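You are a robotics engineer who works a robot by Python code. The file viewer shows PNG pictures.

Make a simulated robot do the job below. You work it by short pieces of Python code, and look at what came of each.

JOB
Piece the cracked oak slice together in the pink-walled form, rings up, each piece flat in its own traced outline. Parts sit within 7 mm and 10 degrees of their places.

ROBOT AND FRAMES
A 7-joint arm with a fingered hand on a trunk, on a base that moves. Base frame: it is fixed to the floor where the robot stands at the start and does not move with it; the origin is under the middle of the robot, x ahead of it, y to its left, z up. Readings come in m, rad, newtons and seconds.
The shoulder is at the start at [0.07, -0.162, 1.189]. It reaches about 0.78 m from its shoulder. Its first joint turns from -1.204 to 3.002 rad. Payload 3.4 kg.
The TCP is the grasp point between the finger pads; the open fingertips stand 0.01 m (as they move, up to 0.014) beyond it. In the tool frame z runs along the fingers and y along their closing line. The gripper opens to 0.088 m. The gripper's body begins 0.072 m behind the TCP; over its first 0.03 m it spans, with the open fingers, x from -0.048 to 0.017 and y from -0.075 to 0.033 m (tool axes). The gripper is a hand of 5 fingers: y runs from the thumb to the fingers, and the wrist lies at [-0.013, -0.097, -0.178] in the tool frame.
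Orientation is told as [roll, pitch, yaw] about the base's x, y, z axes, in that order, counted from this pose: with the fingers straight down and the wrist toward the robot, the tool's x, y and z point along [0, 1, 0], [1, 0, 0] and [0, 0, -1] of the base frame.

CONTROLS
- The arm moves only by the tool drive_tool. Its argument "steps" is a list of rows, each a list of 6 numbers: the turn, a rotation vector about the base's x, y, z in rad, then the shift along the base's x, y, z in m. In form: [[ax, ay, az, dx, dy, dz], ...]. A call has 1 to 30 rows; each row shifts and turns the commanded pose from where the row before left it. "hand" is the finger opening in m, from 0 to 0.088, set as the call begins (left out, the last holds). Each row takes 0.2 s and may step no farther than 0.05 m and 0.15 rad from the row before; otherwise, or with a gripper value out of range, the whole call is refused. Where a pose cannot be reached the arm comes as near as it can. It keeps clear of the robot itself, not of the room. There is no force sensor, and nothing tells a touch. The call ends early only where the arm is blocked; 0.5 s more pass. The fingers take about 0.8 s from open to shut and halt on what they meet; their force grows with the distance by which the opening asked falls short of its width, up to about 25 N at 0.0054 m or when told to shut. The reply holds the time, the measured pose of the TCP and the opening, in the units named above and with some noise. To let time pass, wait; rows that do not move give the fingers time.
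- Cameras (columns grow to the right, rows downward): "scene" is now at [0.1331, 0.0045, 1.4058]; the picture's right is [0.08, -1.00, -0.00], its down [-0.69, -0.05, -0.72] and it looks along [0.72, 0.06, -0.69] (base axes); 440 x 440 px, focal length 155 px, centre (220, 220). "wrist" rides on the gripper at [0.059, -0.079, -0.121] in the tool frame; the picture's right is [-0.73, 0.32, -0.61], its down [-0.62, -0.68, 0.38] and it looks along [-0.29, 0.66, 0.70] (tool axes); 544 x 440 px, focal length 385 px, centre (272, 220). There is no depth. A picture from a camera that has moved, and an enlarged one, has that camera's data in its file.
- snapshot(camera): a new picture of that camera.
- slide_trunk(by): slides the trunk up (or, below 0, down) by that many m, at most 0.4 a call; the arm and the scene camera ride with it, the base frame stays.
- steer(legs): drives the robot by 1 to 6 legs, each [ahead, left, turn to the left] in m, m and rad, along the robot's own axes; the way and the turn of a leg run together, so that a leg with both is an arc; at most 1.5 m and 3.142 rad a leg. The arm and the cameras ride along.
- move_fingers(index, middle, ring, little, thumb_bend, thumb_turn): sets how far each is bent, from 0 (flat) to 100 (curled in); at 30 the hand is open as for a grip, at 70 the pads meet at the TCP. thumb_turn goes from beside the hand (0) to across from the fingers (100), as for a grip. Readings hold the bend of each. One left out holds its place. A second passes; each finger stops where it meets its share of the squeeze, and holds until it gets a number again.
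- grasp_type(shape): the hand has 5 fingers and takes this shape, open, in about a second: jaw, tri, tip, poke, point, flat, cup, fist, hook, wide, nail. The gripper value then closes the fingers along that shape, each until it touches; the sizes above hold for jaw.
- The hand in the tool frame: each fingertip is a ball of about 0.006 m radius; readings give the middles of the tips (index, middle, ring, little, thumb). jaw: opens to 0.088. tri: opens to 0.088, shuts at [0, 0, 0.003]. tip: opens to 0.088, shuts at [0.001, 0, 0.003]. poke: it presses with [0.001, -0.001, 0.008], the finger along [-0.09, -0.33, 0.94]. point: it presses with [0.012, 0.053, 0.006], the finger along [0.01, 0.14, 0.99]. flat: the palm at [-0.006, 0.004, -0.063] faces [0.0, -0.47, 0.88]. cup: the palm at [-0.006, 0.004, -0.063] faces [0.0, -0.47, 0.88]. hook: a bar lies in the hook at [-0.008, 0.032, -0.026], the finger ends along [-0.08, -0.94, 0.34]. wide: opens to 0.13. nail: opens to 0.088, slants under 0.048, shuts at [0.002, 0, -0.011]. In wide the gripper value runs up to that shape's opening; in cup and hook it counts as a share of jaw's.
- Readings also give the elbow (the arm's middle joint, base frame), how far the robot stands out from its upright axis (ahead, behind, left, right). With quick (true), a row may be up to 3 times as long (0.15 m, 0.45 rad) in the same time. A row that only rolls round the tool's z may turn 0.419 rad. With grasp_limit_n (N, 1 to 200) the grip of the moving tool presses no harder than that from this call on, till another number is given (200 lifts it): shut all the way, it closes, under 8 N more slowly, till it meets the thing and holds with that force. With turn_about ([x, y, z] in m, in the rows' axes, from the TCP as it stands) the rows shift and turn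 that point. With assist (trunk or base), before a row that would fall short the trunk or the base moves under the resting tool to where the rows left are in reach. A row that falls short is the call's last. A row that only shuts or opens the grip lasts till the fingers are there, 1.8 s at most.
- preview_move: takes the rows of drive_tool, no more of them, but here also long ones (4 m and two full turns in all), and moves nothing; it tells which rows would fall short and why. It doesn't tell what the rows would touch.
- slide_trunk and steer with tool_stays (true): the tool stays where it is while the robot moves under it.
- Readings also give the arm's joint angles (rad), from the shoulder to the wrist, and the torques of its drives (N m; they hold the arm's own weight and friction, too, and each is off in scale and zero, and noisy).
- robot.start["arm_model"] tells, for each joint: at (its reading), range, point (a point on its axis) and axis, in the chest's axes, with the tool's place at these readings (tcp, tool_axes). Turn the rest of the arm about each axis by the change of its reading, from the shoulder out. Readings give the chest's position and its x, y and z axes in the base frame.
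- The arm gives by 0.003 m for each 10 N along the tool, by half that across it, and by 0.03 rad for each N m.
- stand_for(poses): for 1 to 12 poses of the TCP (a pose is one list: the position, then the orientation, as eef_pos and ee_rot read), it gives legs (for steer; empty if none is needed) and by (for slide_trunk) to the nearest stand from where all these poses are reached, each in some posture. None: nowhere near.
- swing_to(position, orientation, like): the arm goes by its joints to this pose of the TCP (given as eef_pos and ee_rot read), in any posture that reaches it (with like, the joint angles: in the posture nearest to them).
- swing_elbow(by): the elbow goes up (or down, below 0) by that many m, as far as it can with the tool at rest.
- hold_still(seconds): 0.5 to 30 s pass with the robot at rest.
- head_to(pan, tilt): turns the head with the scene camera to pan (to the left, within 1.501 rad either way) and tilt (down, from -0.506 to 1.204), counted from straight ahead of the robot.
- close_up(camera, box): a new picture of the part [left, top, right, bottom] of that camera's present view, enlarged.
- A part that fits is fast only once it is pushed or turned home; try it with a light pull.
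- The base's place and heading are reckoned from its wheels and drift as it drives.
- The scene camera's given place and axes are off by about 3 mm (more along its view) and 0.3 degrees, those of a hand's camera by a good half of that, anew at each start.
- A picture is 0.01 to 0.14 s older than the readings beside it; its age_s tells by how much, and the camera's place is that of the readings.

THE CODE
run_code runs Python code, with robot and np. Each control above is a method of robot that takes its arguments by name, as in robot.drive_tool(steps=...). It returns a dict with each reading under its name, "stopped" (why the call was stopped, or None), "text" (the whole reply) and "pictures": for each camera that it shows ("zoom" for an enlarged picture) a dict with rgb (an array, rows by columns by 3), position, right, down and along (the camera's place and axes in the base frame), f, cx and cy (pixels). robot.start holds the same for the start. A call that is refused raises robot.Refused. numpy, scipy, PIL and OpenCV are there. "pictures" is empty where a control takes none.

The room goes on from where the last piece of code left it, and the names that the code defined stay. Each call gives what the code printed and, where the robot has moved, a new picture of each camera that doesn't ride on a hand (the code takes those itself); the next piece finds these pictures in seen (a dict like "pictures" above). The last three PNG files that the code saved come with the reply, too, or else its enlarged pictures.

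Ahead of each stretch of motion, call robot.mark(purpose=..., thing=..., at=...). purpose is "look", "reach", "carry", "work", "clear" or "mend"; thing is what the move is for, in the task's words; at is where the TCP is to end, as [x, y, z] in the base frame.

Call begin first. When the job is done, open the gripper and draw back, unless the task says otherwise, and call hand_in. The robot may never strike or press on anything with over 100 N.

Request:
begin()

```text
The code runs in /workdir/runs/start0.
time: 0.0
eef_pos: [0.4556, -0.027, 1.1773]
ee_rot: [0.002, 0.0, 0.0]
finger_gap: 0.0876
shape: jaw
bend: [30.0, 30.0, 30.0, 30.0, 30.0, 97.0]
fingertips: [[0.0052, 0.0489, 0.0024], [-0.009, 0.0498, 0.0032], [-0.0231, 0.0499, 0.0007], [-0.0362, 0.0474, -0.0161], [0.0, -0.0505, 0.001]]
joint angles: [2.452, 0.464, -2.012, 2.016, 1.627, -1.182, 1.494]
joint torques: [9.76, -1.23, 4.56, -2.71, -0.49, 0.02, 0.11]
elbow: [0.2613, -0.2754, 1.4038]
trunk travel left (down, up): [-0.675, 0.265]
robot x, y, heading: [0.0011, 0.0005, 0.001]
stands out: [0.52, 0.261, 0.261, 0.346]
chest position: [0.001, -0.0015, 1.1886]
chest axes: [[1.0, 0.0, -0.0006], [0.0, 1.0, 0.0012], [0.0006, -0.0012, 1.0]]
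head pan, tilt: [0.075, 0.759]
at 0 s; pictures: scene
```

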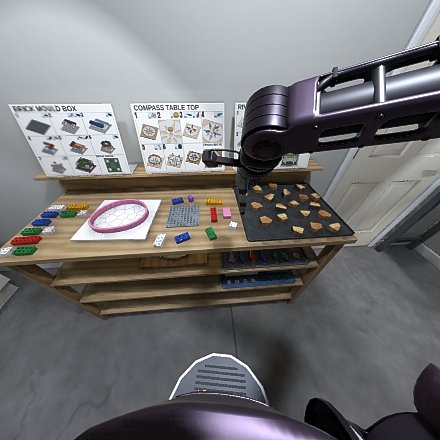

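```python
print(robot.start.keys())
for k,v in robot.start.items():
    if k not in('pictures',): print(k, v)
p=robot.start['pictures']['scene']
print({k:v for k,v in p.items() if k!='rgb'})
from PIL import Image
a=robot.close_up(camera='scene',box=[65,175,175,260])
b=robot.close_up(camera='scene',box=[235,165,360,260])
c=robot.close_up(camera='scene',box=[120,90,330,200])
print(a['text'])
print({k:v for k,v in a['pictures']['zoom'].items() if k!='rgb'}, a['pictures']['zoom']['rgb'].shape)
```

```text
dict_keys(['stopped', 'text', 'time', 'eef_pos', 'ee_rot', 'finger_gap', 'shape', 'bend', 'fingertips', 'joint angles', 'joint torques', 'elbow', 'trunk travel left (down, up)', 'robot x, y, heading', 'stands out', 'chest position', 'chest axes', 'head pan, tilt', 'pictures', 'arm_model'])
stopped None
text time: 0.0
eef_pos: [0.4556, -0.027, 1.1773]
ee_rot: [0.002, 0.0, 0.0]
finger_gap: 0.0876
shape: jaw
bend: [30.0, 30.0, 30.0, 30.0, 30.0, 97.0]
fingertips: [[0.0052, 0.0489, 0.0024], [-0.009, 0.0498, 0.0032], [-0.0231, 0.0499, 0.0007], [-0.0362, 0.0474, -0.0161], [0.0, -0.0505, 0.001]]
joint angles: [2.452, 0.464, -2.012, 2.016, 1.627, -1.182, 1.494]
joint torques: [9.76, -1.23, 4.56, -2.71, -0.49, 0.02, 0.11]
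elbow: [0.2613, -0.2754, 1.4038]
trunk travel left (down, up): [-0.675, 0.265]
robot x, y, heading: [0.0011, 0.0005, 0.001]
stands out: [0.52, 0.261, 0.261, 0.346]
chest position: [0.001, -0.0015, 1.1886]
chest axes: [[1.0, 0.0, -0.0006], [0.0, 1.0, 0.0012], [0.0006, -0.0012, 1.0]]
head pan, tilt: [0.075, 0.759]
time 0.0
eef_pos [0.4556, -0.027, 1.1773]
ee_rot [0.002, 0.0, 0.0]
finger_gap 0.0876
shape jaw
bend [30.0, 30.0, 30.0, 30.0, 30.0, 97.0]
fingertips [[0.0052, 0.0489, 0.0024], [-0.009, 0.0498, 0.0032], [-0.0231, 0.0499, 0.0007], [-0.0362, 0.0474, -0.0161], [0.0, -0.0505, 0.001]]
joint angles [2.452, 0.464, -2.012, 2.016, 1.627, -1.182, 1.494]
joint torques [9.76, -1.23, 4.56, -2.71, -0.49, 0.02, 0.11]
elbow [0.2613, -0.2754, 1.4038]
trunk travel left (down, up) [-0.675, 0.265]
robot x, y, heading [0.0011, 0.0005, 0.001]
stands out [0.52, 0.261, 0.261, 0.346]
chest position [0.001, -0.0015, 1.1886]
chest axes [[1.0, 0.0, -0.0006], [0.0, 1.0, 0.0012], [0.0006, -0.0012, 1.0]]
head pan, tilt [0.075, 0.759]
arm_model {'at': [2.45306, 0.46496, -2.01149, 2.01655, 1.62577, -1.18246, 1.494], 'range': [[-1.15192, 2.96706], [-0.40143, 2.56563], [-2.56563, 2.56563], [0.03491, 2.51327], [-2.86234, 2.86234], [-1.41372, 1.41372], [-3.00197, 3.00197]], 'point': [[0.0693, -0.0937, 0.0002], [0.0693, -0.1602, 0.0002], [0.1219, -0.2017, 0.0643], [0.2613, -0.2755, 0.2149], [0.307, -0.2, 0.2114], [0.3576, -0.0362, 0.1652], [0.3907, -0.0363, 0.1213]], 'axis': [[0.0, -1.0, 0.0012], [0.7725, -0.0008, -0.635], [0.5676, -0.4476, 0.6911], [-0.5773, 0.3822, 0.7216], [0.285, 0.9224, -0.2605], [0.7958, -0.0763, 0.6008], [0.6024, -0.001, -0.7982]], 'slides': [False, False, False, False, False, False, False], 'tcp': [0.4546, -0.0238, -0.0126], 'tool_axes': [[0.0002, 1.0, -0.0011], [1.0, -0.0002,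 0.0008], [0.0008, -0.0011, -1.0]]}
{'position': array([0.1331, 0.0045, 1.4058]), 'right': array([ 0.0752, -0.9972, -0.0012]), 'down': array([-0.6873, -0.051 , -0.7245]), 'along': array([ 0.7224,  0.0554, -0.6892]), 'f': 155.3, 'cx': 220.0, 'cy': 220.0, 'age_s': 0.049}
4.00 times; it has an f, cx and cy of its own
{'position': array([0.1331, 0.0045, 1.4058]), 'right': array([ 0.0752, -0.9972, -0.0012]), 'down': array([-0.6873, -0.051 , -0.7245]), 'along': array([ 0.7224,  0.0554, -0.6892]), 'f': 621.4, 'cx': 620.0, 'cy': 230.0, 'age_s': 0.049} (440, 440, 3)
at 0 s; pictures: 002_zoom.png, 003_zoom.png, 004_zoom.png
```

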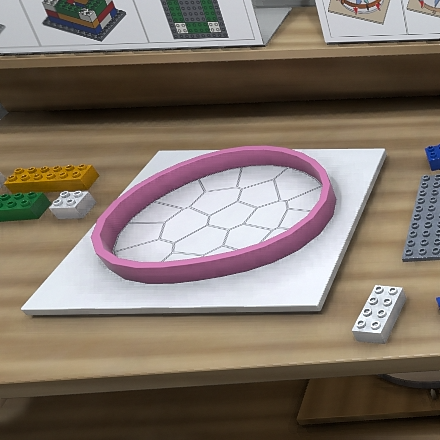

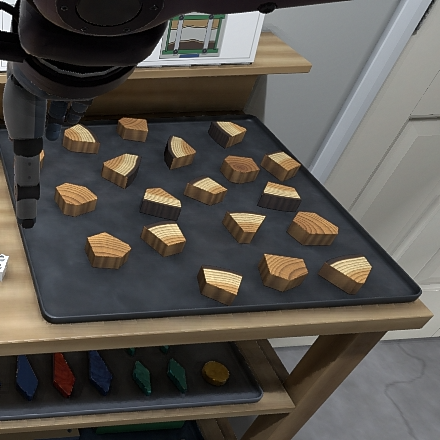

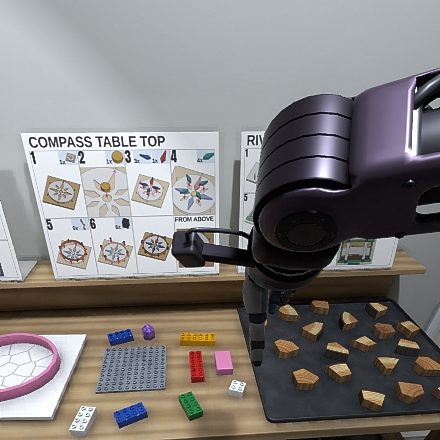

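```python
w=robot.snapshot(camera='wrist')
print(w['text'])
p=w['pictures']['wrist']
print({k:v for k,v in p.items() if k!='rgb'})
Image.fromarray(p['rgb']).save('w0.png')
a=robot.close_up(camera='scene',box=[80,180,154,254])
Image.fromarray(a['pictures']['zoom']['rgb']).resize((880,880),Image.LANCZOS).save('form0.png')
a=robot.close_up(camera='scene',box=[230,100,320,190])
Image.fromarray(a['pictures']['zoom']['rgb']).save('poster.png')
```

```text
taken
{'position': array([0.3771, 0.0323, 1.2969]), 'right': array([ 0.3222, -0.726 ,  0.6075]), 'down': array([-0.6805, -0.6237, -0.3846]), 'along': array([ 0.6582, -0.2895, -0.695 ]), 'f': 385.0, 'cx': 272.0, 'cy': 220.0, 'age_s': 0.051}
at 0 s; pictures: w0.png, form0.png, poster.png
```

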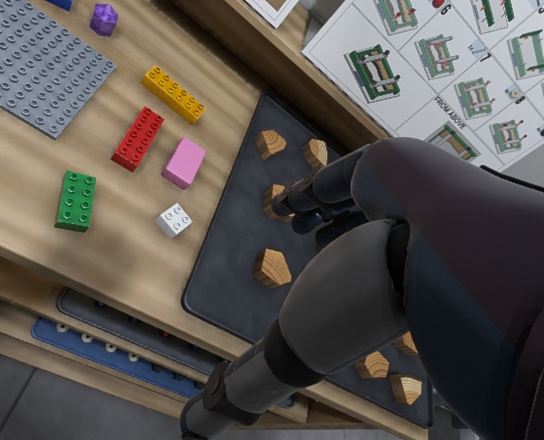

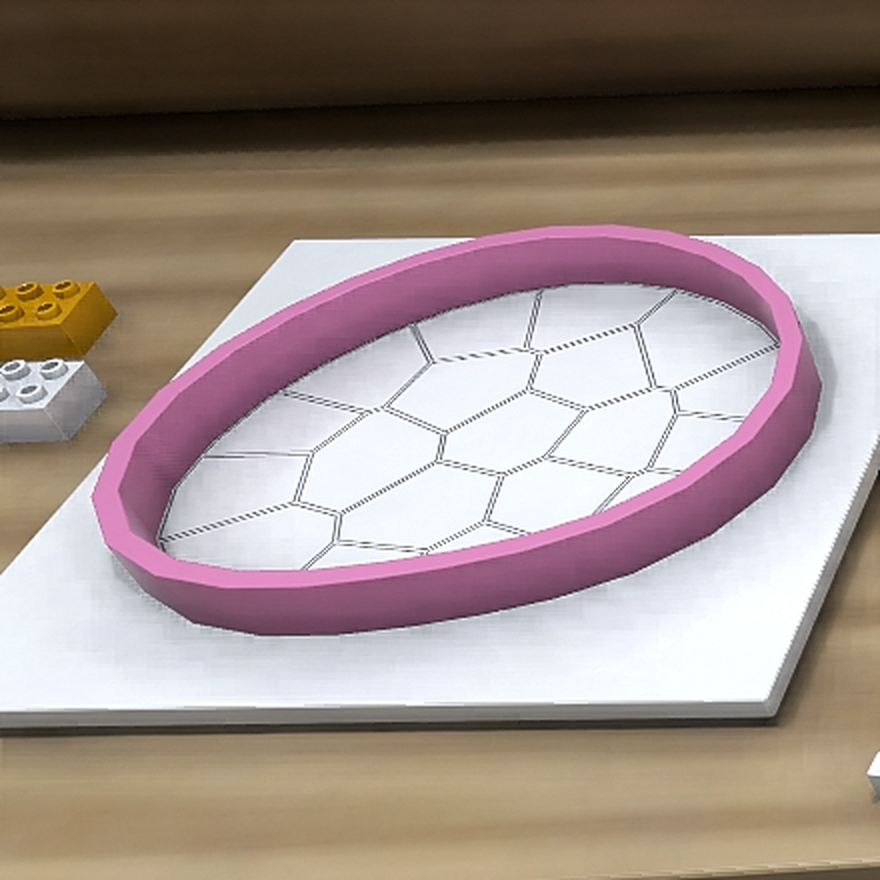

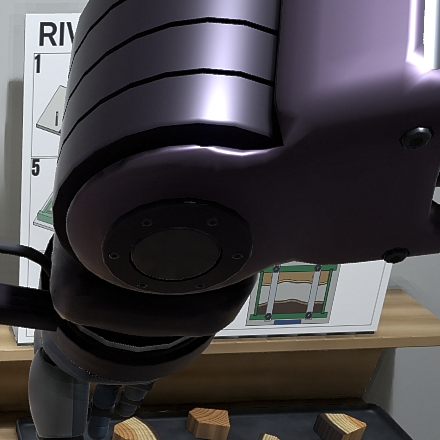

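```python
import cv2, pickle, time
from scipy.spatial.transform import Rotation as Rot
from scipy import optimize, ndimage
def camR(p):
    R=np.array([p['right'],p['down'],p['along']],float)
    U,S,Vt=np.linalg.svd(R); return U@Vt
def ray(p,u,v):
    u=np.asarray(u,float); v=np.asarray(v,float)
    d=np.stack([(u-p['cx'])/p['f'],(v-p['cy'])/p['f'],np.ones_like(u)],-1)@camR(p)
    return d/np.linalg.norm(d,axis=-1,keepdims=True)
def proj(p,X):
    c=(np.asarray(X,float)-p['position'])@camR(p).T
    return np.stack([p['cx']+p['f']*c[...,0]/c[...,2],p['cy']+p['f']*c[...,1]/c[...,2]],-1)
def onz(p,u,v,z):
    d=ray(p,u,v); t=(z-p['position'][2])/d[...,2]
    return p['position']+d*t[...,None]
def tri(obs):
    A=np.zeros((3,3));b=np.zeros(3)
    for p,u,v in obs:
        d=ray(p,u,v);M=np.eye(3)-np.outer(d,d);A+=M;b+=M@p['position']
    X=np.linalg.solve(A,b)
    return X,[np.round(proj(p,X)-[u,v],1) for p,u,v in obs]
def zoom(cam,box):
    return robot.close_up(camera=cam,box=[int(b) for b in box])['pictures']['zoom']
def save(im,name,s=1):
    im=np.ascontiguousarray(im)
    if s!=1: im=cv2.resize(im,None,fx=s,fy=s,interpolation=cv2.INTER_CUBIC)
    Image.fromarray(im).save(name)
W0=p
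Z1=zoom('scene',[195,185,269,259])
save(Z1['rgb'],'z1.png',2)
Z2=zoom('wrist',[130,90,330,290])
save(Z2['rgb'],'z2.png',2)
print({k:v for k,v in Z1.items() if k!='rgb'},{k:v for k,v in Z2.items() if k!='rgb'},Z2['rgb'].shape)
```

```text
{'position': array([0.1331, 0.0045, 1.4058]), 'right': array([ 0.0752, -0.9972, -0.0012]), 'down': array([-0.6873, -0.051 , -0.7245]), 'along': array([ 0.7224,  0.0554, -0.6892]), 'f': 923.7, 'cx': 148.6, 'cy': 208.1, 'age_s': 0.049} {'position': array([0.3771, 0.0323, 1.2969]), 'right': array([ 0.3222, -0.726 ,  0.6075]), 'down': array([-0.6805, -0.6237, -0.3846]), 'along': array([ 0.6582, -0.2895, -0.695 ]), 'f': 846.9, 'cx': 364.4, 'cy': 286.0, 'age_s': 0.051} (440, 544, 3)
at 0 s; pictures: z1.png, z2.png
```

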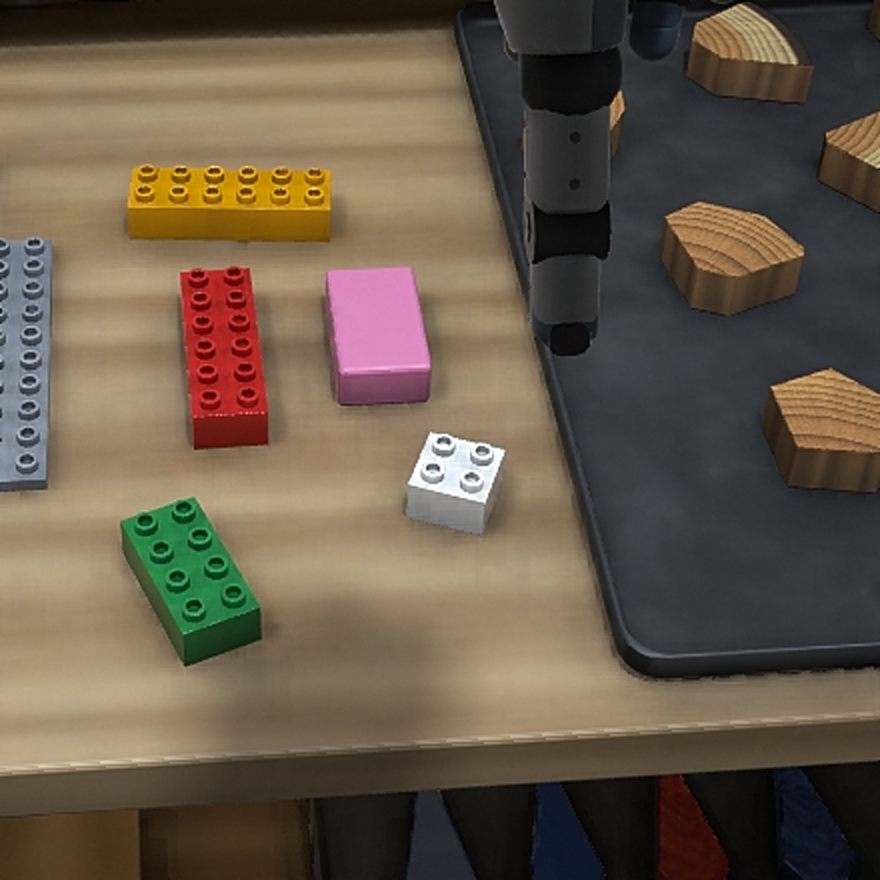

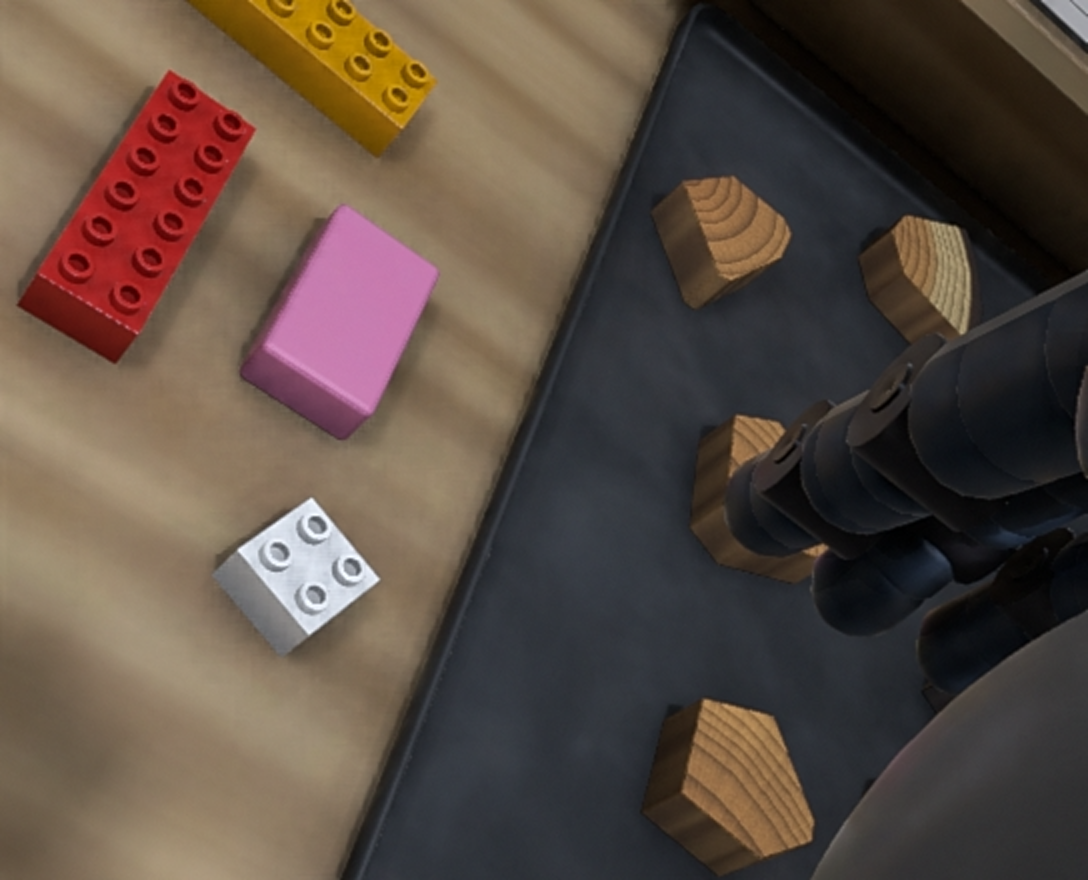

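```python
def T2(a,b): 
    X,r=tri([(Z1,a[0]/2,a[1]/2),(Z2,b[0]/2,b[1]/2)]); print(np.round(X,4),r)
print('white top'); T2((431,433),(313,498)); T2((505,450),(380,578)); T2((408,484),(237,549))
print('white bottom'); T2((483,534),(283,654)); T2((405,517),(213,575))
print('red bottom');T2((194,448),(19,305));T2((269,443),(116,362))
print('red top');T2((180,269),(169,70));T2((249,268),(255,129))
print('yellow bottom');T2((331,241),(378,157))
print('piece top');T2((831,369),(768,713));T2((771,387),(703,699));T2((792,450),(689,800))
print('piece bottom');T2((786,487),(642,811))
```

```text
white top
[ 0.6938 -0.0102  0.8658] [array([ 1.5, -0.5]), array([-2.1, -0.7])]
[ 0.6853 -0.041   0.8664] [array([ 1.4, -0.6]), array([-2. , -0.5])]
[ 0.661  -0.0014  0.8677] [array([ 1.4, -0.4]), array([-1.9, -0.7])]
white bottom
[ 0.6553 -0.0331  0.8465] [array([ 1.1, -0.4]), array([-1.6, -0.5])]
[ 0.6613 -0.0014  0.8481] [array([ 2. , -0.5]), array([-2.8, -1. ])]
red bottom
[0.6968 0.091  0.8459] [array([1.6, 0. ]), array([-2. , -1.5])]
[0.7027 0.0595 0.8456] [array([ 1.1, -0.1]), array([-1.4, -0.8])]
red top
[0.7884 0.1074 0.8701] [array([1.3, 0.1]), array([-1.5, -1.3])]
[0.8004 0.0769 0.863 ] [array([ 1.2, -0.1]), array([-1.4, -1. ])]
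yellow bottom
[0.8556 0.0419 0.8379] [array([ 1. , -0.2]), array([-1.3, -0.6])]
piece top
[ 0.7381 -0.1797  0.8735] [array([ 0.6, -0.6]), array([-1. ,  0.1])]
[ 0.7193 -0.1518  0.8789] [array([ 1.3, -1.1]), array([-2. ,  0.1])]
[ 0.6738 -0.1552  0.8889] [array([ 3.6, -3.1]), array([-5.8,  0.4])]
piece bottom
[ 0.6851 -0.1589  0.8544] [array([ 1.7, -1.3]), array([-2.7,  0. ])]
at 0 s; pictures: none, as the robot has not moved
```

```python
def ortho(pics,z,x0,x1,y0,y1,res=0.0005):
    # image: up = +x, right = -y
    xs=np.arange(x1,x0,-res); ys=np.arange(y1,y0,-res)
    X,Y=np.meshgrid(xs,ys,indexing='ij')
    P=np.stack([X,Y,np.full_like(X,z)],-1)
    out=np.zeros(X.shape+(3,),np.float32); wt=np.zeros(X.shape,np.float32)
    for p in pics:
        uv=proj(p,P).astype(np.float32)-0.5
        h,w=p['rgb'].shape[:2]
        m=np.minimum(np.minimum(uv[...,0],w-1-uv[...,0]),np.minimum(uv[...,1],h-1-uv[...,1]))
        m=np.clip(m,0,20)*(((P-p['position'])@camR(p)[2])>0)
        im=cv2.remap(p['rgb'],uv[...,0],uv[...,1],cv2.INTER_CUBIC)
        out+=im*m[...,None]; wt+=m
    return np.clip(out/np.maximum(wt,1e-6)[...,None],0,255).astype(np.uint8)
def tiles(cam,box,size=74,step=62):
    out=[]
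    l,t,r,b=box
    nx=max(1,int(np.ceil((r-l-size)/step))+1); ny=max(1,int(np.ceil((b-t-size)/step))+1)
    for i in np.linspace(l,max(l,r-size),nx):
        for j in np.linspace(t,max(t,b-size),ny):
            out.append(zoom(cam,[round(i),round(j),round(i)+size,round(j)+size]))
    return out
T0=tiles('scene',[40,175,365,255])
im=ortho(T0,0.85,0.5,1.05,-0.7,0.9,0.001)
for y in np.arange(-0.7,0.9,0.1):
    c=int((0.9-y)/0.001); cv2.line(im,(c,0),(c,12),(255,255,0)); cv2.putText(im,'%.1f'%y,(c,25),0,0.4,(255,255,0))
for x in np.arange(0.5,1.05,0.1):
    c=int((1.05-x)/0.001); cv2.line(im,(0,c),(12,c),(255,255,0)); cv2.putText(im,'%.1f'%x,(14,c),0,0.4,(255,255,0))
save(im,'o.png')
save(ortho(T0,0.873,0.55,1.0,-0.62,-0.05,0.0005),'o2.png')
save(ortho(T0,0.852,0.6,0.95,0.33,0.75,0.0005),'o3.png')
```

```text
at 0 s; pictures: o.png, o2.png, o3.png
```

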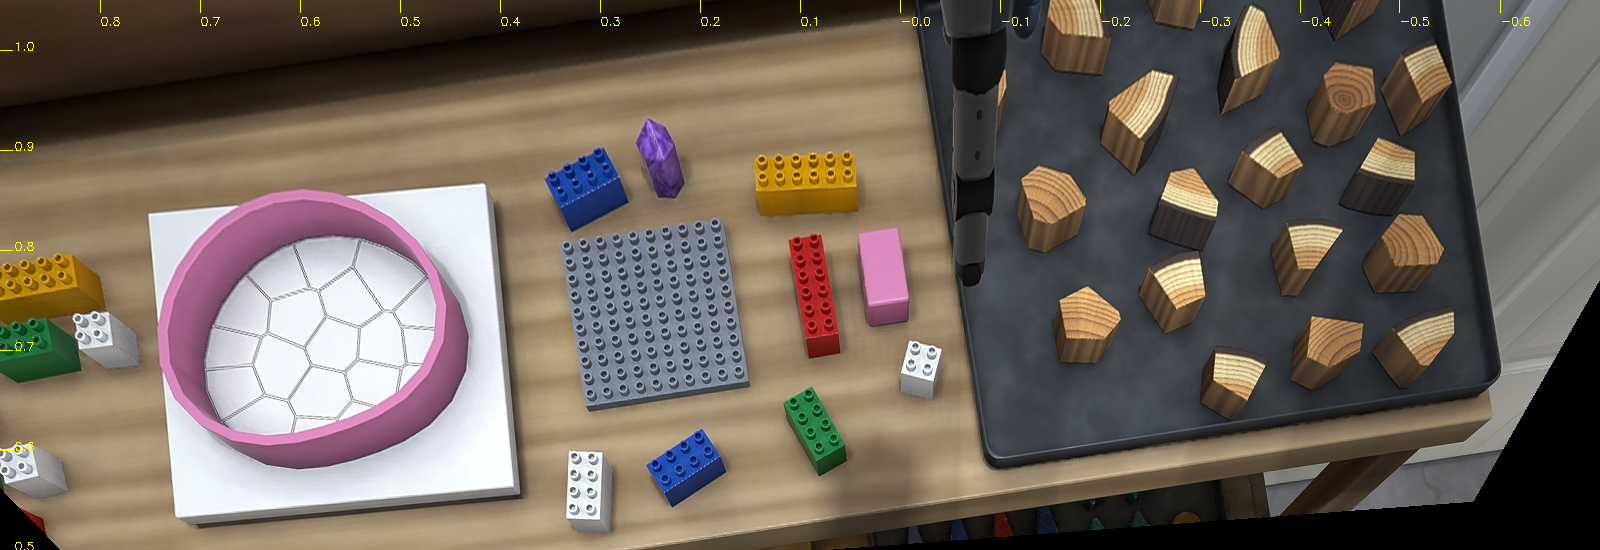

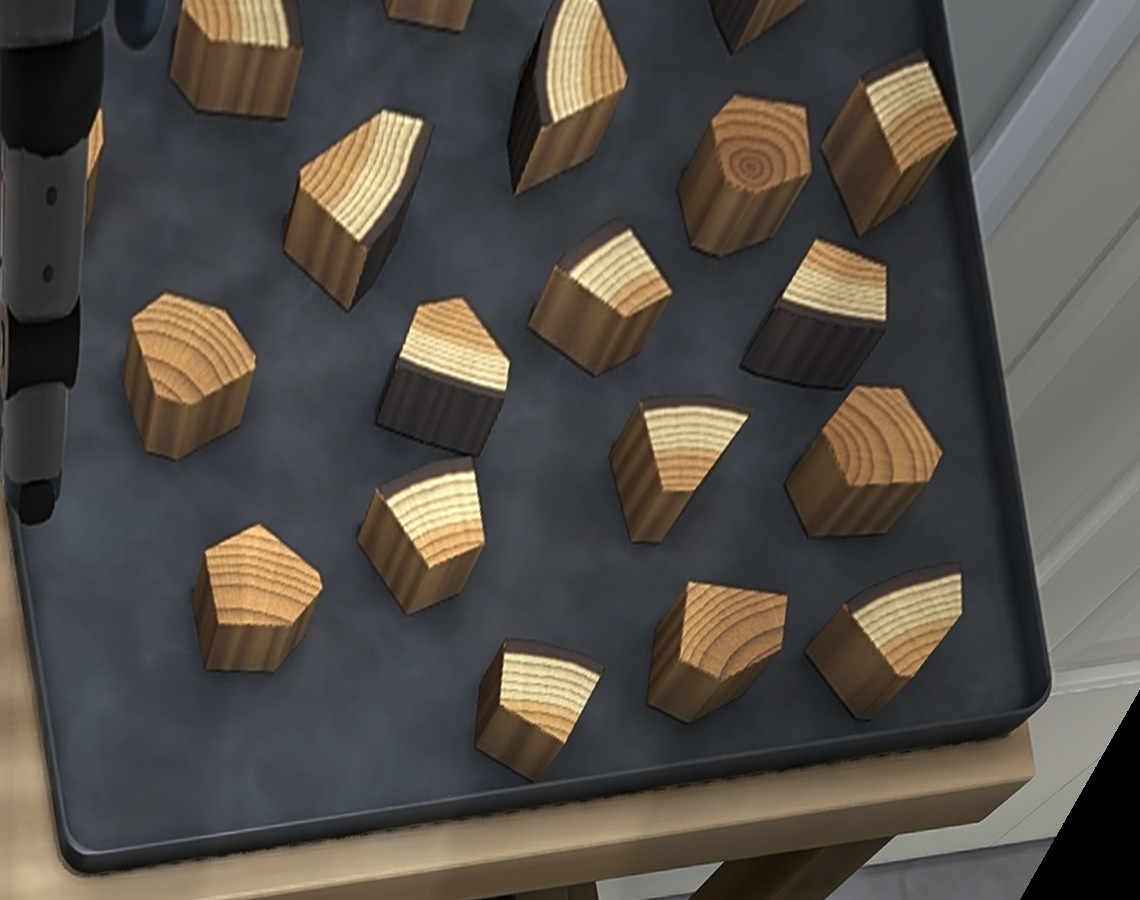

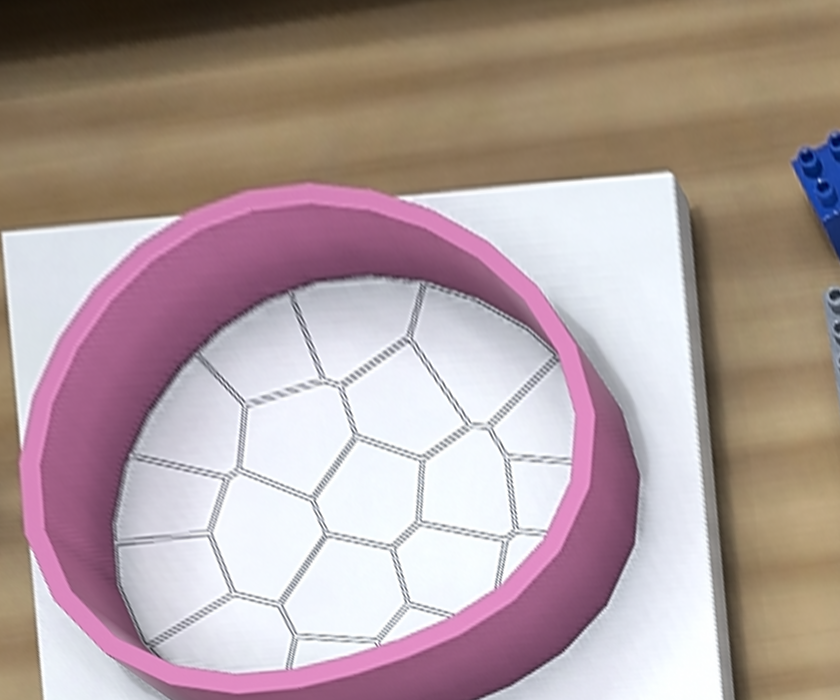

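```python
AM=robot.start['arm_model']
q0=np.array(AM['at']); QR=np.array(AM['range']); PT=np.array(AM['point']); AX=np.array(AM['axis']); AX=AX/np.linalg.norm(AX,axis=1,keepdims=True)
TCP0=np.array(AM['tcp']); TA0=np.array(AM['tool_axes']).T
R0=np.array([[0,1,0],[1,0,0],[0,0,-1.]]).T
def rotm(a,t):
    K=np.array([[0,-a[2],a[1]],[a[2],0,-a[0]],[-a[1],a[0],0]]); return np.eye(3)+np.sin(t)*K+(1-np.cos(t))*K@K
def fk(q,full=False):
    R=np.eye(3); t=np.zeros(3); pts=[];axs=[]
    for i in range(7):
        pts.append(R@PT[i]+t); axs.append(R@AX[i])
        Ri=rotm(AX[i],q[i]-q0[i]); t=t+R@(PT[i]-Ri@PT[i]); R=R@Ri
    if full: return R@TCP0+t,R@TA0,np.array(pts),np.array(axs)
    return R@TCP0+t,R@TA0
def Rtool(rpy): return Rot.from_euler('xyz',rpy).as_matrix()@R0
def ik(P,R,qi,it=80,mar=0.08):
    q=qi.copy()
    for k in range(it):
        p,Rr,pts,axs=fk(q,True)
        e=np.r_[P-p,0.3*Rot.from_matrix(R@Rr.T).as_rotvec()]
        if np.linalg.norm(e)<2e-4: return q,True
        J=np.vstack([np.cross(axs,p-pts).T,0.3*axs.T])
        free=np.ones(7,bool)
        for _ in range(3):
            Jf=J*free
            dq=Jf.T@np.linalg.solve(Jf@Jf.T+1e-4*np.eye(6),e)
            bad=((q<=QR[:,0]+mar+1e-6)&(dq<0))|((q>=QR[:,1]-mar-1e-6)&(dq>0))
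            if not bad.any(): break
            free&=~bad
        s=min(1,0.3/max(abs(dq).max(),1e-9))
        q=np.clip(q+s*dq,QR[:,0]+mar,QR[:,1]-mar)
    return q,False
qs=np.array(robot.start['joint angles'])
print(fk(qs,True))
def yawrange(P):
    # P in chest frame
    q=qs.copy(); p0,_=fk(q)
    for s in np.linspace(0,1,8):
        q,ok=ik(p0+(P-p0)*s,Rtool([0,0,0.6*s]),q)
    if not ok: return None
    res=[]
    for sg in(-1,1):
        qq=q.copy(); y=0.6
        while abs(y)<4.5:
            q2,ok=ik(P,Rtool([0,0,y+sg*0.1]),qq)
            if not ok: break
            qq=q2;y+=sg*0.1
        res.append(round(np.degrees(y)))
    return res
for dz in(-0.40,-0.31,-0.22):
  print('dz',dz)
  for x in(0.35,0.45,0.55,0.65):
    print(x,[(y,yawrange(np.array([x,y,dz]))) for y in(-0.45,-0.3,-0.15,0,0.15)])
```

```text
(array([ 0.45450088, -0.02359602, -0.01321431]), array([[ 3.83279084e-04,  9.99999316e-01, -1.37798053e-03],
       [ 9.99999949e-01, -3.85670994e-04, -1.09684170e-03],
       [-1.09753048e-03, -1.37777743e-03, -9.99999374e-01]]), array([[ 6.93000000e-02, -9.37000000e-02,  2.00000000e-04],
       [ 6.92999154e-02, -1.60200000e-01,  2.00000045e-04],
       [ 1.21993135e-01, -2.01620446e-01,  6.42748880e-02],
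       [ 2.61606058e-01, -2.75229467e-01,  2.14771080e-01],
       [ 3.07312843e-01, -1.99738428e-01,  2.11167909e-01],
       [ 3.57886023e-01, -3.59785939e-02,  1.64796473e-01],
       [ 3.90890321e-01, -3.60845943e-02,  1.20824492e-01]]), array([[ 0.00000000e+00, -9.99999280e-01,  1.19999914e-03],
       [ 7.71833455e-01, -8.00989444e-04, -6.35824250e-01],
       [ 5.68566857e-01, -4.46711888e-01,  6.90782323e-01],
       [-5.76450911e-01,  3.82785026e-01,  7.21927955e-01],
       [ 2.84861470e-01,  9.22216549e-01, -2.61477686e-01],
       [ 7.97060469e-01, -7.64466836e-02,  5.99041328e-01],
       [ 6.00657073e-01, -1.10920155e-03, -7.99506004e-01]]))
dz -0.4
0.35 [(-0.45, [-138, 109]), (-0.3, [-40, 218]), (-0.15, [0, 258]), (0, [11, 258]), (0.15, [6, 178])]
0.45 [(-0.45, [6, 69]), (-0.3, [-115, 132]), (-0.15, [-74, 172]), (0, [-80, 166]), (0.15, [-17, 138])]
0.55 [(-0.45, None), (-0.3, [-109, 74]), (-0.15, [-92, 103]), (0, [-69, 103]), (0.15, [-17, 80])]
0.65 [(-0.45, None), (-0.3, None), (-0.15, [-57, 46]), (0, [-29, 40]), (0.15, None)]
dz -0.31
0.35 [(-0.45, [-63, 92]), (-0.3, [-23, 155]), (-0.15, None), (0, [-17, 258]), (0.15, [6, 183])]
0.45 [(-0.45, [-97, 74]), (-0.3, [-63, 126]), (-0.15, [-74, 160]), (0, [-86, 166]), (0.15, [-17, 149])]
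0.55 [(-0.45, [-109, 40]), (-0.3, [-97, 86]), (-0.15, [-86, 115]), (0, [-69, 120]), (0.15, [-23, 97])]
0.65 [(-0.45, None), (-0.3, [-80, 40]), (-0.15, [-74, 63]), (0, [-46, 63]), (0.15, None)]
dz -0.22
0.35 [(-0.45, [-178, 92]), (-0.3, [11, 115]), (-0.15, None), (0, None), (0.15, [-6, 178])]
0.45 [(-0.45, [-63, 69]), (-0.3, [-46, 109]), (-0.15, [-74, 143]), (0, [-86, 155]), (0.15, [-23, 143])]
0.55 [(-0.45, [-92, 46]), (-0.3, [-74, 86]), (-0.15, [-74, 109]), (0, [-63, 120]), (0.15, [-23, 109])]
0.65 [(-0.45, None), (-0.3, [-80, 46]), (-0.15, [-69, 69]), (0, [-52, 74]), (0.15, [6, 46])]
at 0 s; pictures: none, as the robot has not moved
```

```python
im=ortho(T0,0.846,0.42,1.15,-0.7,0.9,0.001)
save(im,'o.png')
T1=tiles('scene',[235,170,360,250])
save(ortho(T1,0.875,0.62,1.12,-0.56,-0.04,0.0005),'o2.png')
Z3=zoom('scene',[150,290,290,430]); save(Z3['rgb'],'z.png')
```

```text
at 0 s; pictures: o.png, o2.png, z.png
```

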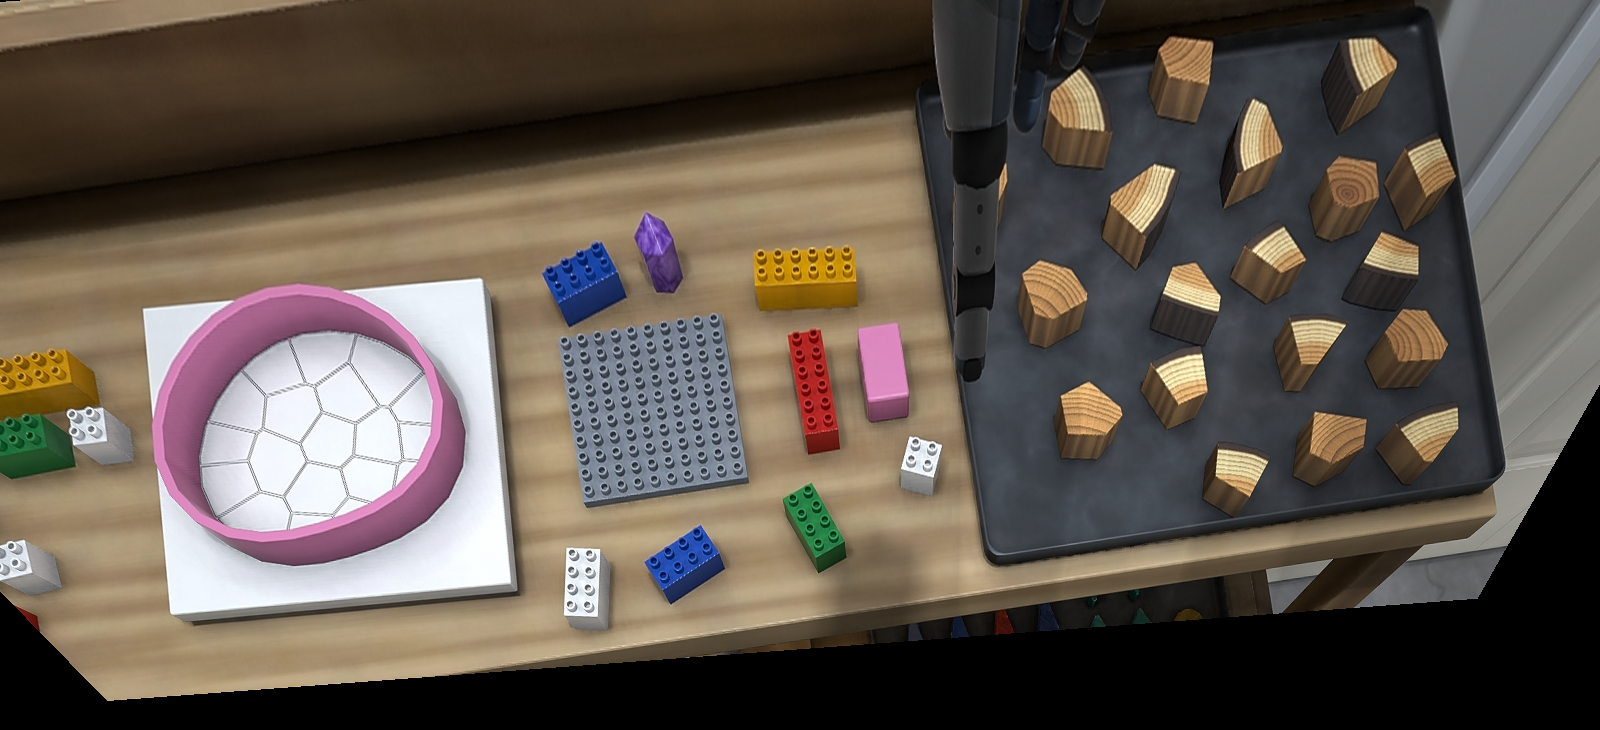

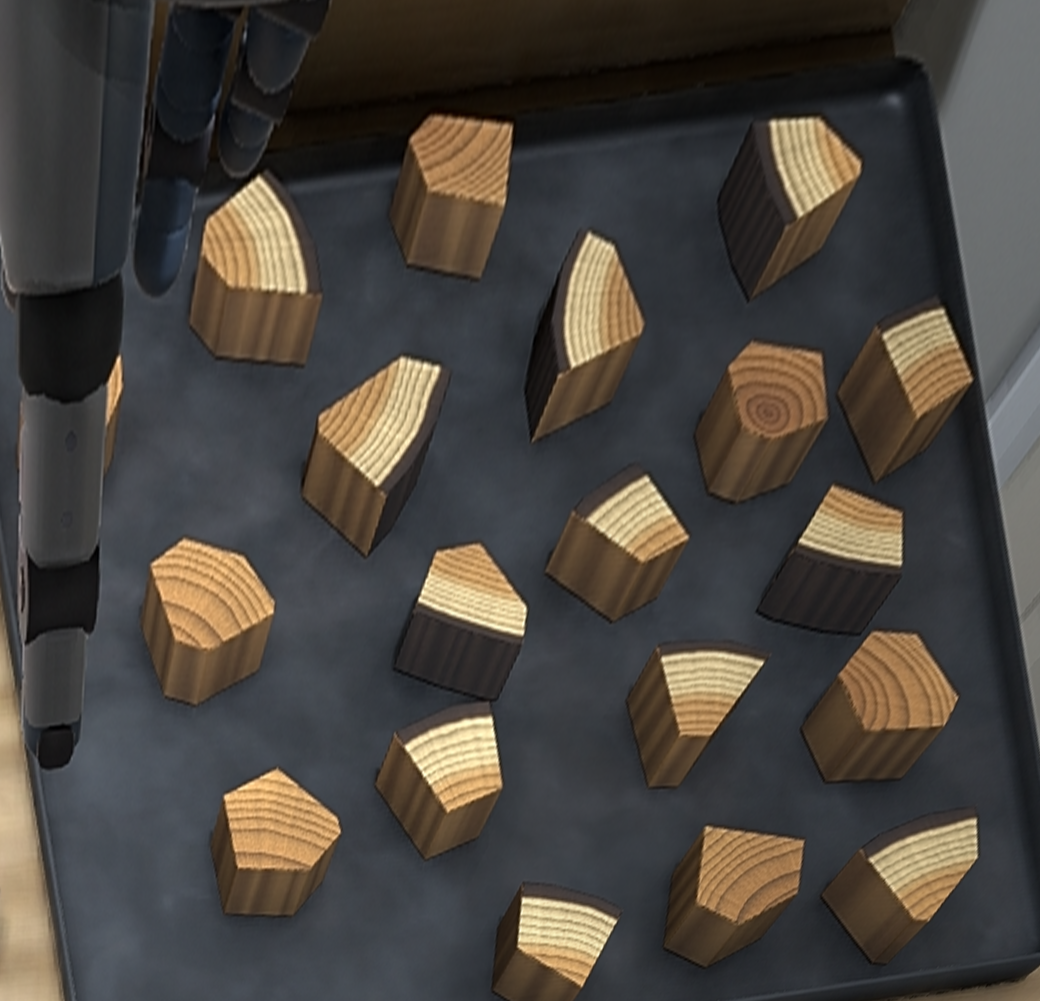

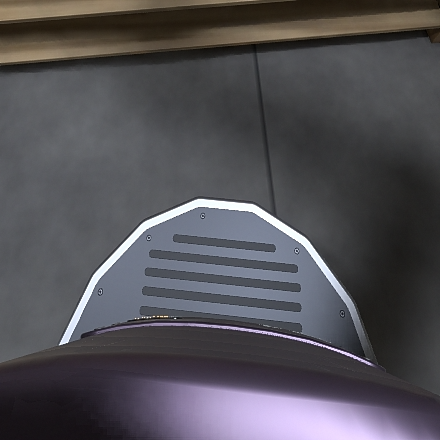

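```python
HB=0.157; nB=np.array([np.cos(HB),np.sin(HB)]); tB=np.array([-np.sin(HB),np.cos(HB)]); dB=0.538
def leg_to(cur,goal):
    # one arc leg from pose cur to pose goal (x,y,h)
    c,s=np.cos(cur[2]),np.sin(cur[2]); d=np.array(goal[:2])-cur[:2]
    l=np.array([c*d[0]+s*d[1],-s*d[0]+c*d[1]]); th=goal[2]-cur[2]
    if abs(th)>1e-4:
        V=np.array([[np.sin(th),-(1-np.cos(th))],[1-np.cos(th),np.sin(th)]])/th
        l=np.linalg.solve(V,l)
    return [float(l[0]),float(l[1]),float(th)]
goal=np.r_[(dB-0.34)*nB-0.31*tB,HB]
cur=np.array(robot.start['robot x, y, heading'])
lg=leg_to(cur,goal); print(goal,lg)
robot.mark(purpose='reach',thing='oak pieces on the tray',at=[0.70,-0.23,1.177])
r=robot.steer(legs=[lg]); print(r['text'])
```

```text
[ 0.24403506 -0.2752288   0.157     ] [0.22064111212752832, -0.2943391134733372, 0.156]
time: 2.4
eef_pos: [0.6943, -0.2251, 1.1767]
ee_rot: [0.001, 0.0, 0.16]
finger_gap: 0.0876
shape: jaw
bend: [30.0, 30.0, 30.0, 30.0, 30.0, 97.0]
fingertips: [[0.0052, 0.0489, 0.0024], [-0.009, 0.0498, 0.0032], [-0.0231, 0.0499, 0.0007], [-0.0362, 0.0474, -0.0161], [0.0, -0.0505, 0.001]]
joint angles: [2.452, 0.463, -2.009, 2.016, 1.627, -1.183, 1.496]
joint torques: [9.21, -0.47, 4.12, -3.12, -0.57, 0.06, 0.08]
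elbow: [0.546, -0.5031, 1.4014]
trunk travel left (down, up): [-0.675, 0.265]
robot x, y, heading: [0.2452, -0.2739, 0.164]
stands out: [0.518, 0.261, 0.261, 0.344]
chest position: [0.2411, -0.2749, 1.1894]
chest axes: [[0.9871, 0.1599, 0.0006], [-0.1599, 0.9871, -0.0001], [-0.0006, 0.0, 1.0]]
head pan, tilt: [0.075, 0.759]
at 2 s; pictures: scene
```

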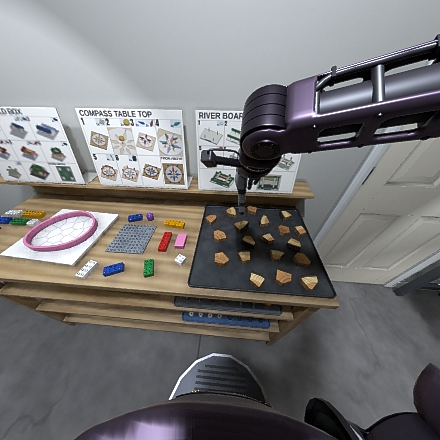

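```python
T2s=tiles('scene',[185,195,340,300])
F2=tiles('scene',[0,195,125,270])
W2=robot.snapshot(camera='wrist')['pictures']['wrist']
print({k:v for k,v in T2s[0].items() if k!='rgb'})
save(ortho(T2s,0.875,0.58,1.12,-0.58,-0.02,0.0005),'o2.png')
save(W2['rgb'],'w.png',2)
Z=zoom('scene',[180,150,340,310]); save(Z['rgb'],'z.png',2)
```

```text
{'position': array([ 0.3705, -0.2467,  1.406 ]), 'right': array([ 2.338e-01, -9.723e-01,  1.000e-04]), 'down': array([-0.6693, -0.1611, -0.7253]), 'along': array([ 0.7052,  0.1695, -0.6884]), 'f': 923.7, 'cx': 208.1, 'cy': 148.6, 'age_s': 0.053}
at 2 s; pictures: o2.png, w.png, z.png
```

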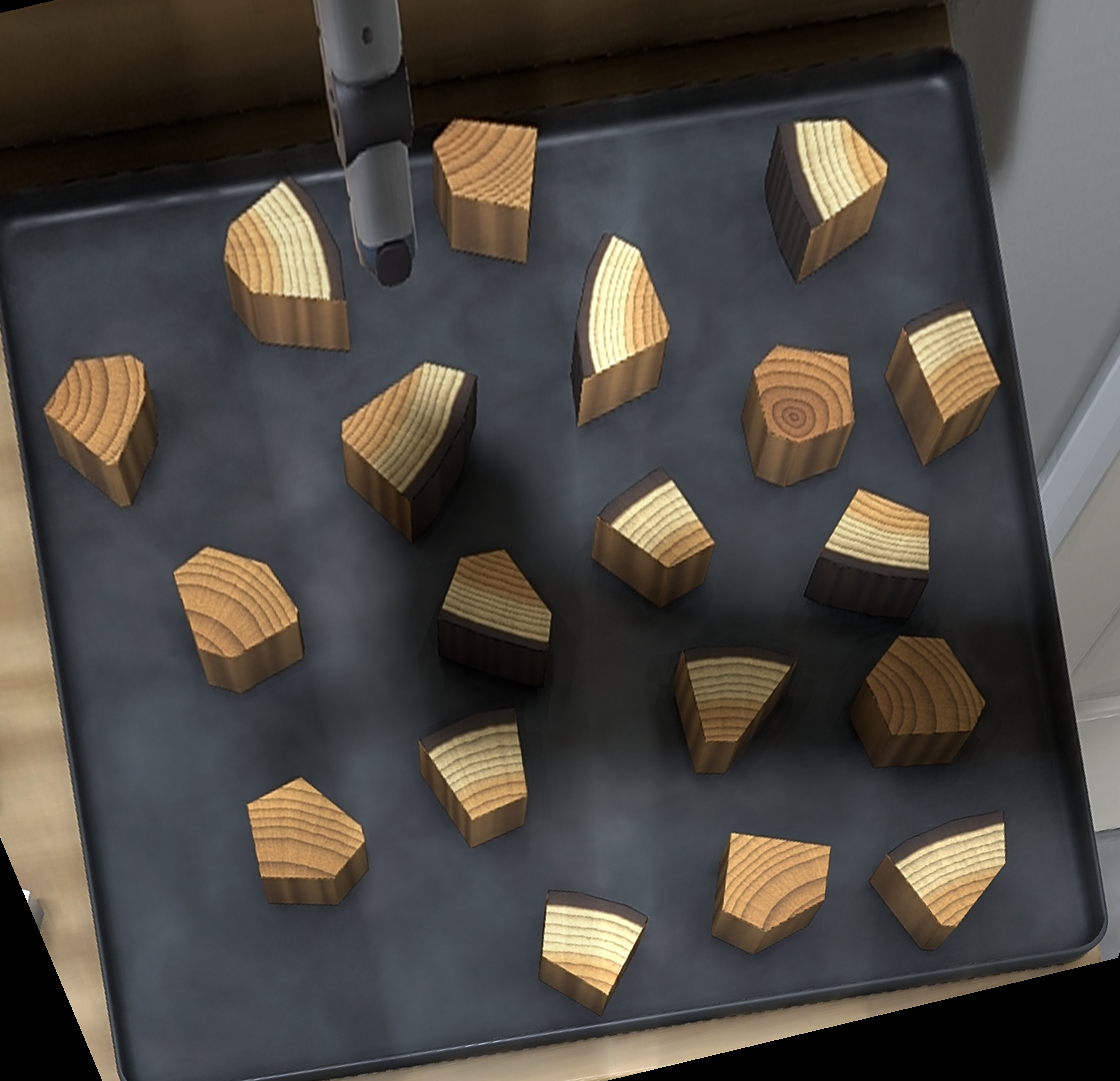

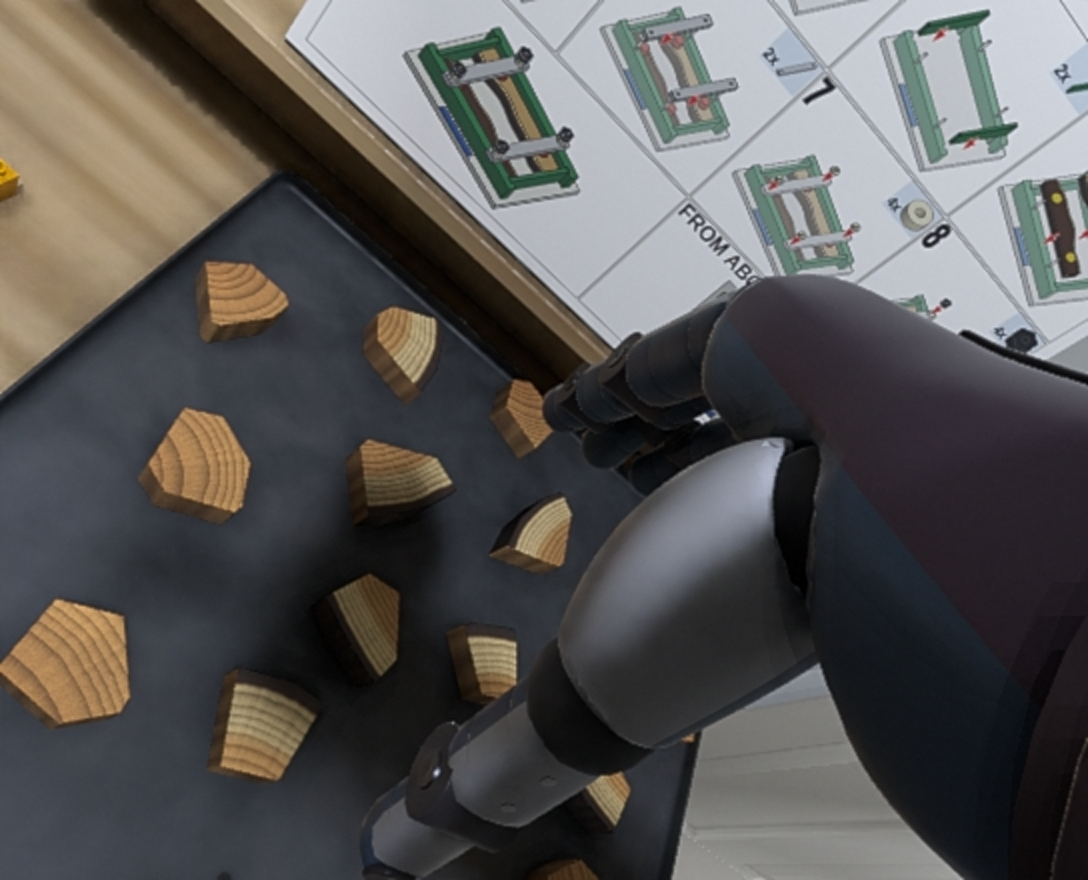

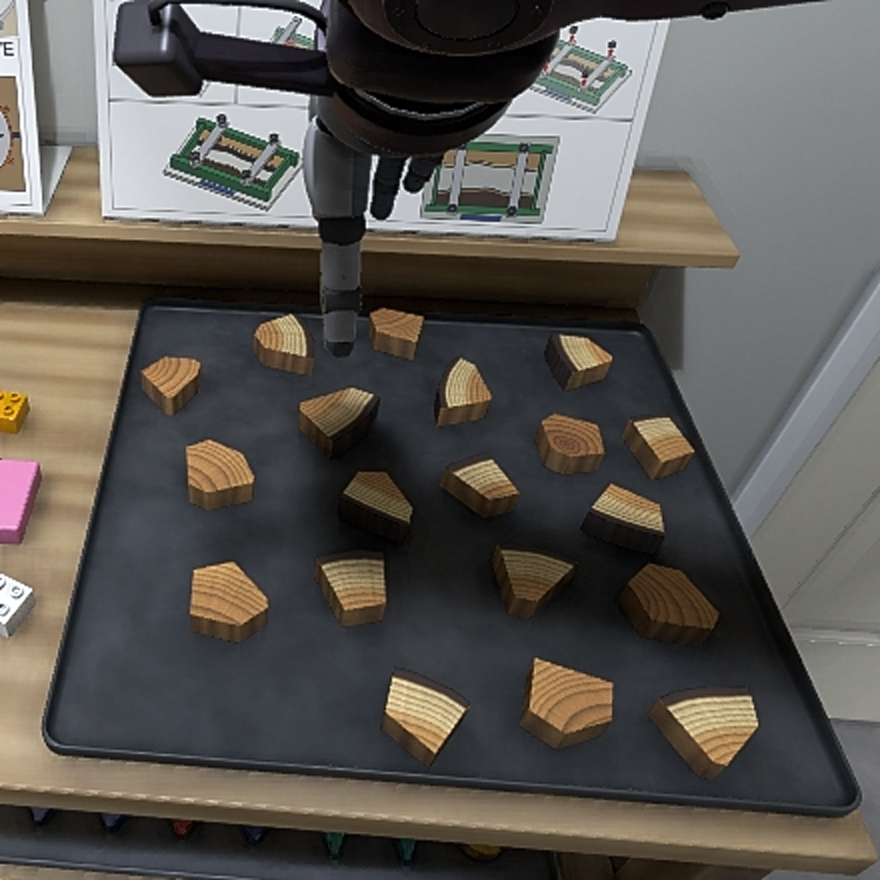

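```python
cen_px=[(100,405),(285,245),(487,162),(832,170),(622,305),(410,425),(803,392),(948,360),(235,600),(497,600),(655,517),(880,535),(735,692),(923,685),(305,828),(475,762),(595,940),(775,880),(948,870)]
cen=np.array([[1.12-v*0.0005,-0.02-u*0.0005] for u,v in cen_px])
def crop(pics,z,c,half=0.045,res=0.0002,gain=True):
    im=ortho(pics,z,c[0]-half+res/2,c[0]+half,c[1]-half+res/2,c[1]+half,res).astype(np.float32)
    if gain:
        im=255*np.clip(im/np.percentile(im,99.5),0,1)**0.75
    return im.astype(np.uint8)
def grid(im,step=50):
    im=im.copy()
    for k in range(0,im.shape[0],step):
        for j in range(0,im.shape[1],step):
            cv2.drawMarker(im,(j,k),(0,255,255),cv2.MARKER_CROSS,5,1)
    return im
def sheet(ims,nc):
    h,w=ims[0].shape[:2]; nr=(len(ims)+nc-1)//nc
    S=np.zeros((nr*h,nc*w,3),np.uint8)
    for i,m in enumerate(ims): S[(i//nc)*h:(i//nc+1)*h,(i%nc)*w:(i%nc+1)*w]=m[:h,:w]
    return S
# fresh, piece-centred 6x pictures, several averaged
PC=[]
for c in cen:
    uv=proj(dict(T2s[0],f=155.3,cx=220,cy=220),[c[0],c[1],0.875])
    b=[round(uv[0]-37),round(uv[1]-37)]; z=zoom('scene',[b[0],b[1],b[0]+74,b[1]+74]); PC.append(z)
ims=[]
for i,c in enumerate(cen):
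    m=crop([PC[i]],0.875,c,0.05,0.00025); cv2.putText(m,str(i),(5,25),0,0.8,(255,255,0),2); ims.append(m)
print(ims[0].shape)
save(sheet(ims[:9],3),'a.png'); save(sheet(ims[9:18],3),'b.png'); save(sheet(ims[18:],1),'c.png')
```

```text
(400, 400, 3)
at 2 s; pictures: a.png, b.png, c.png
```

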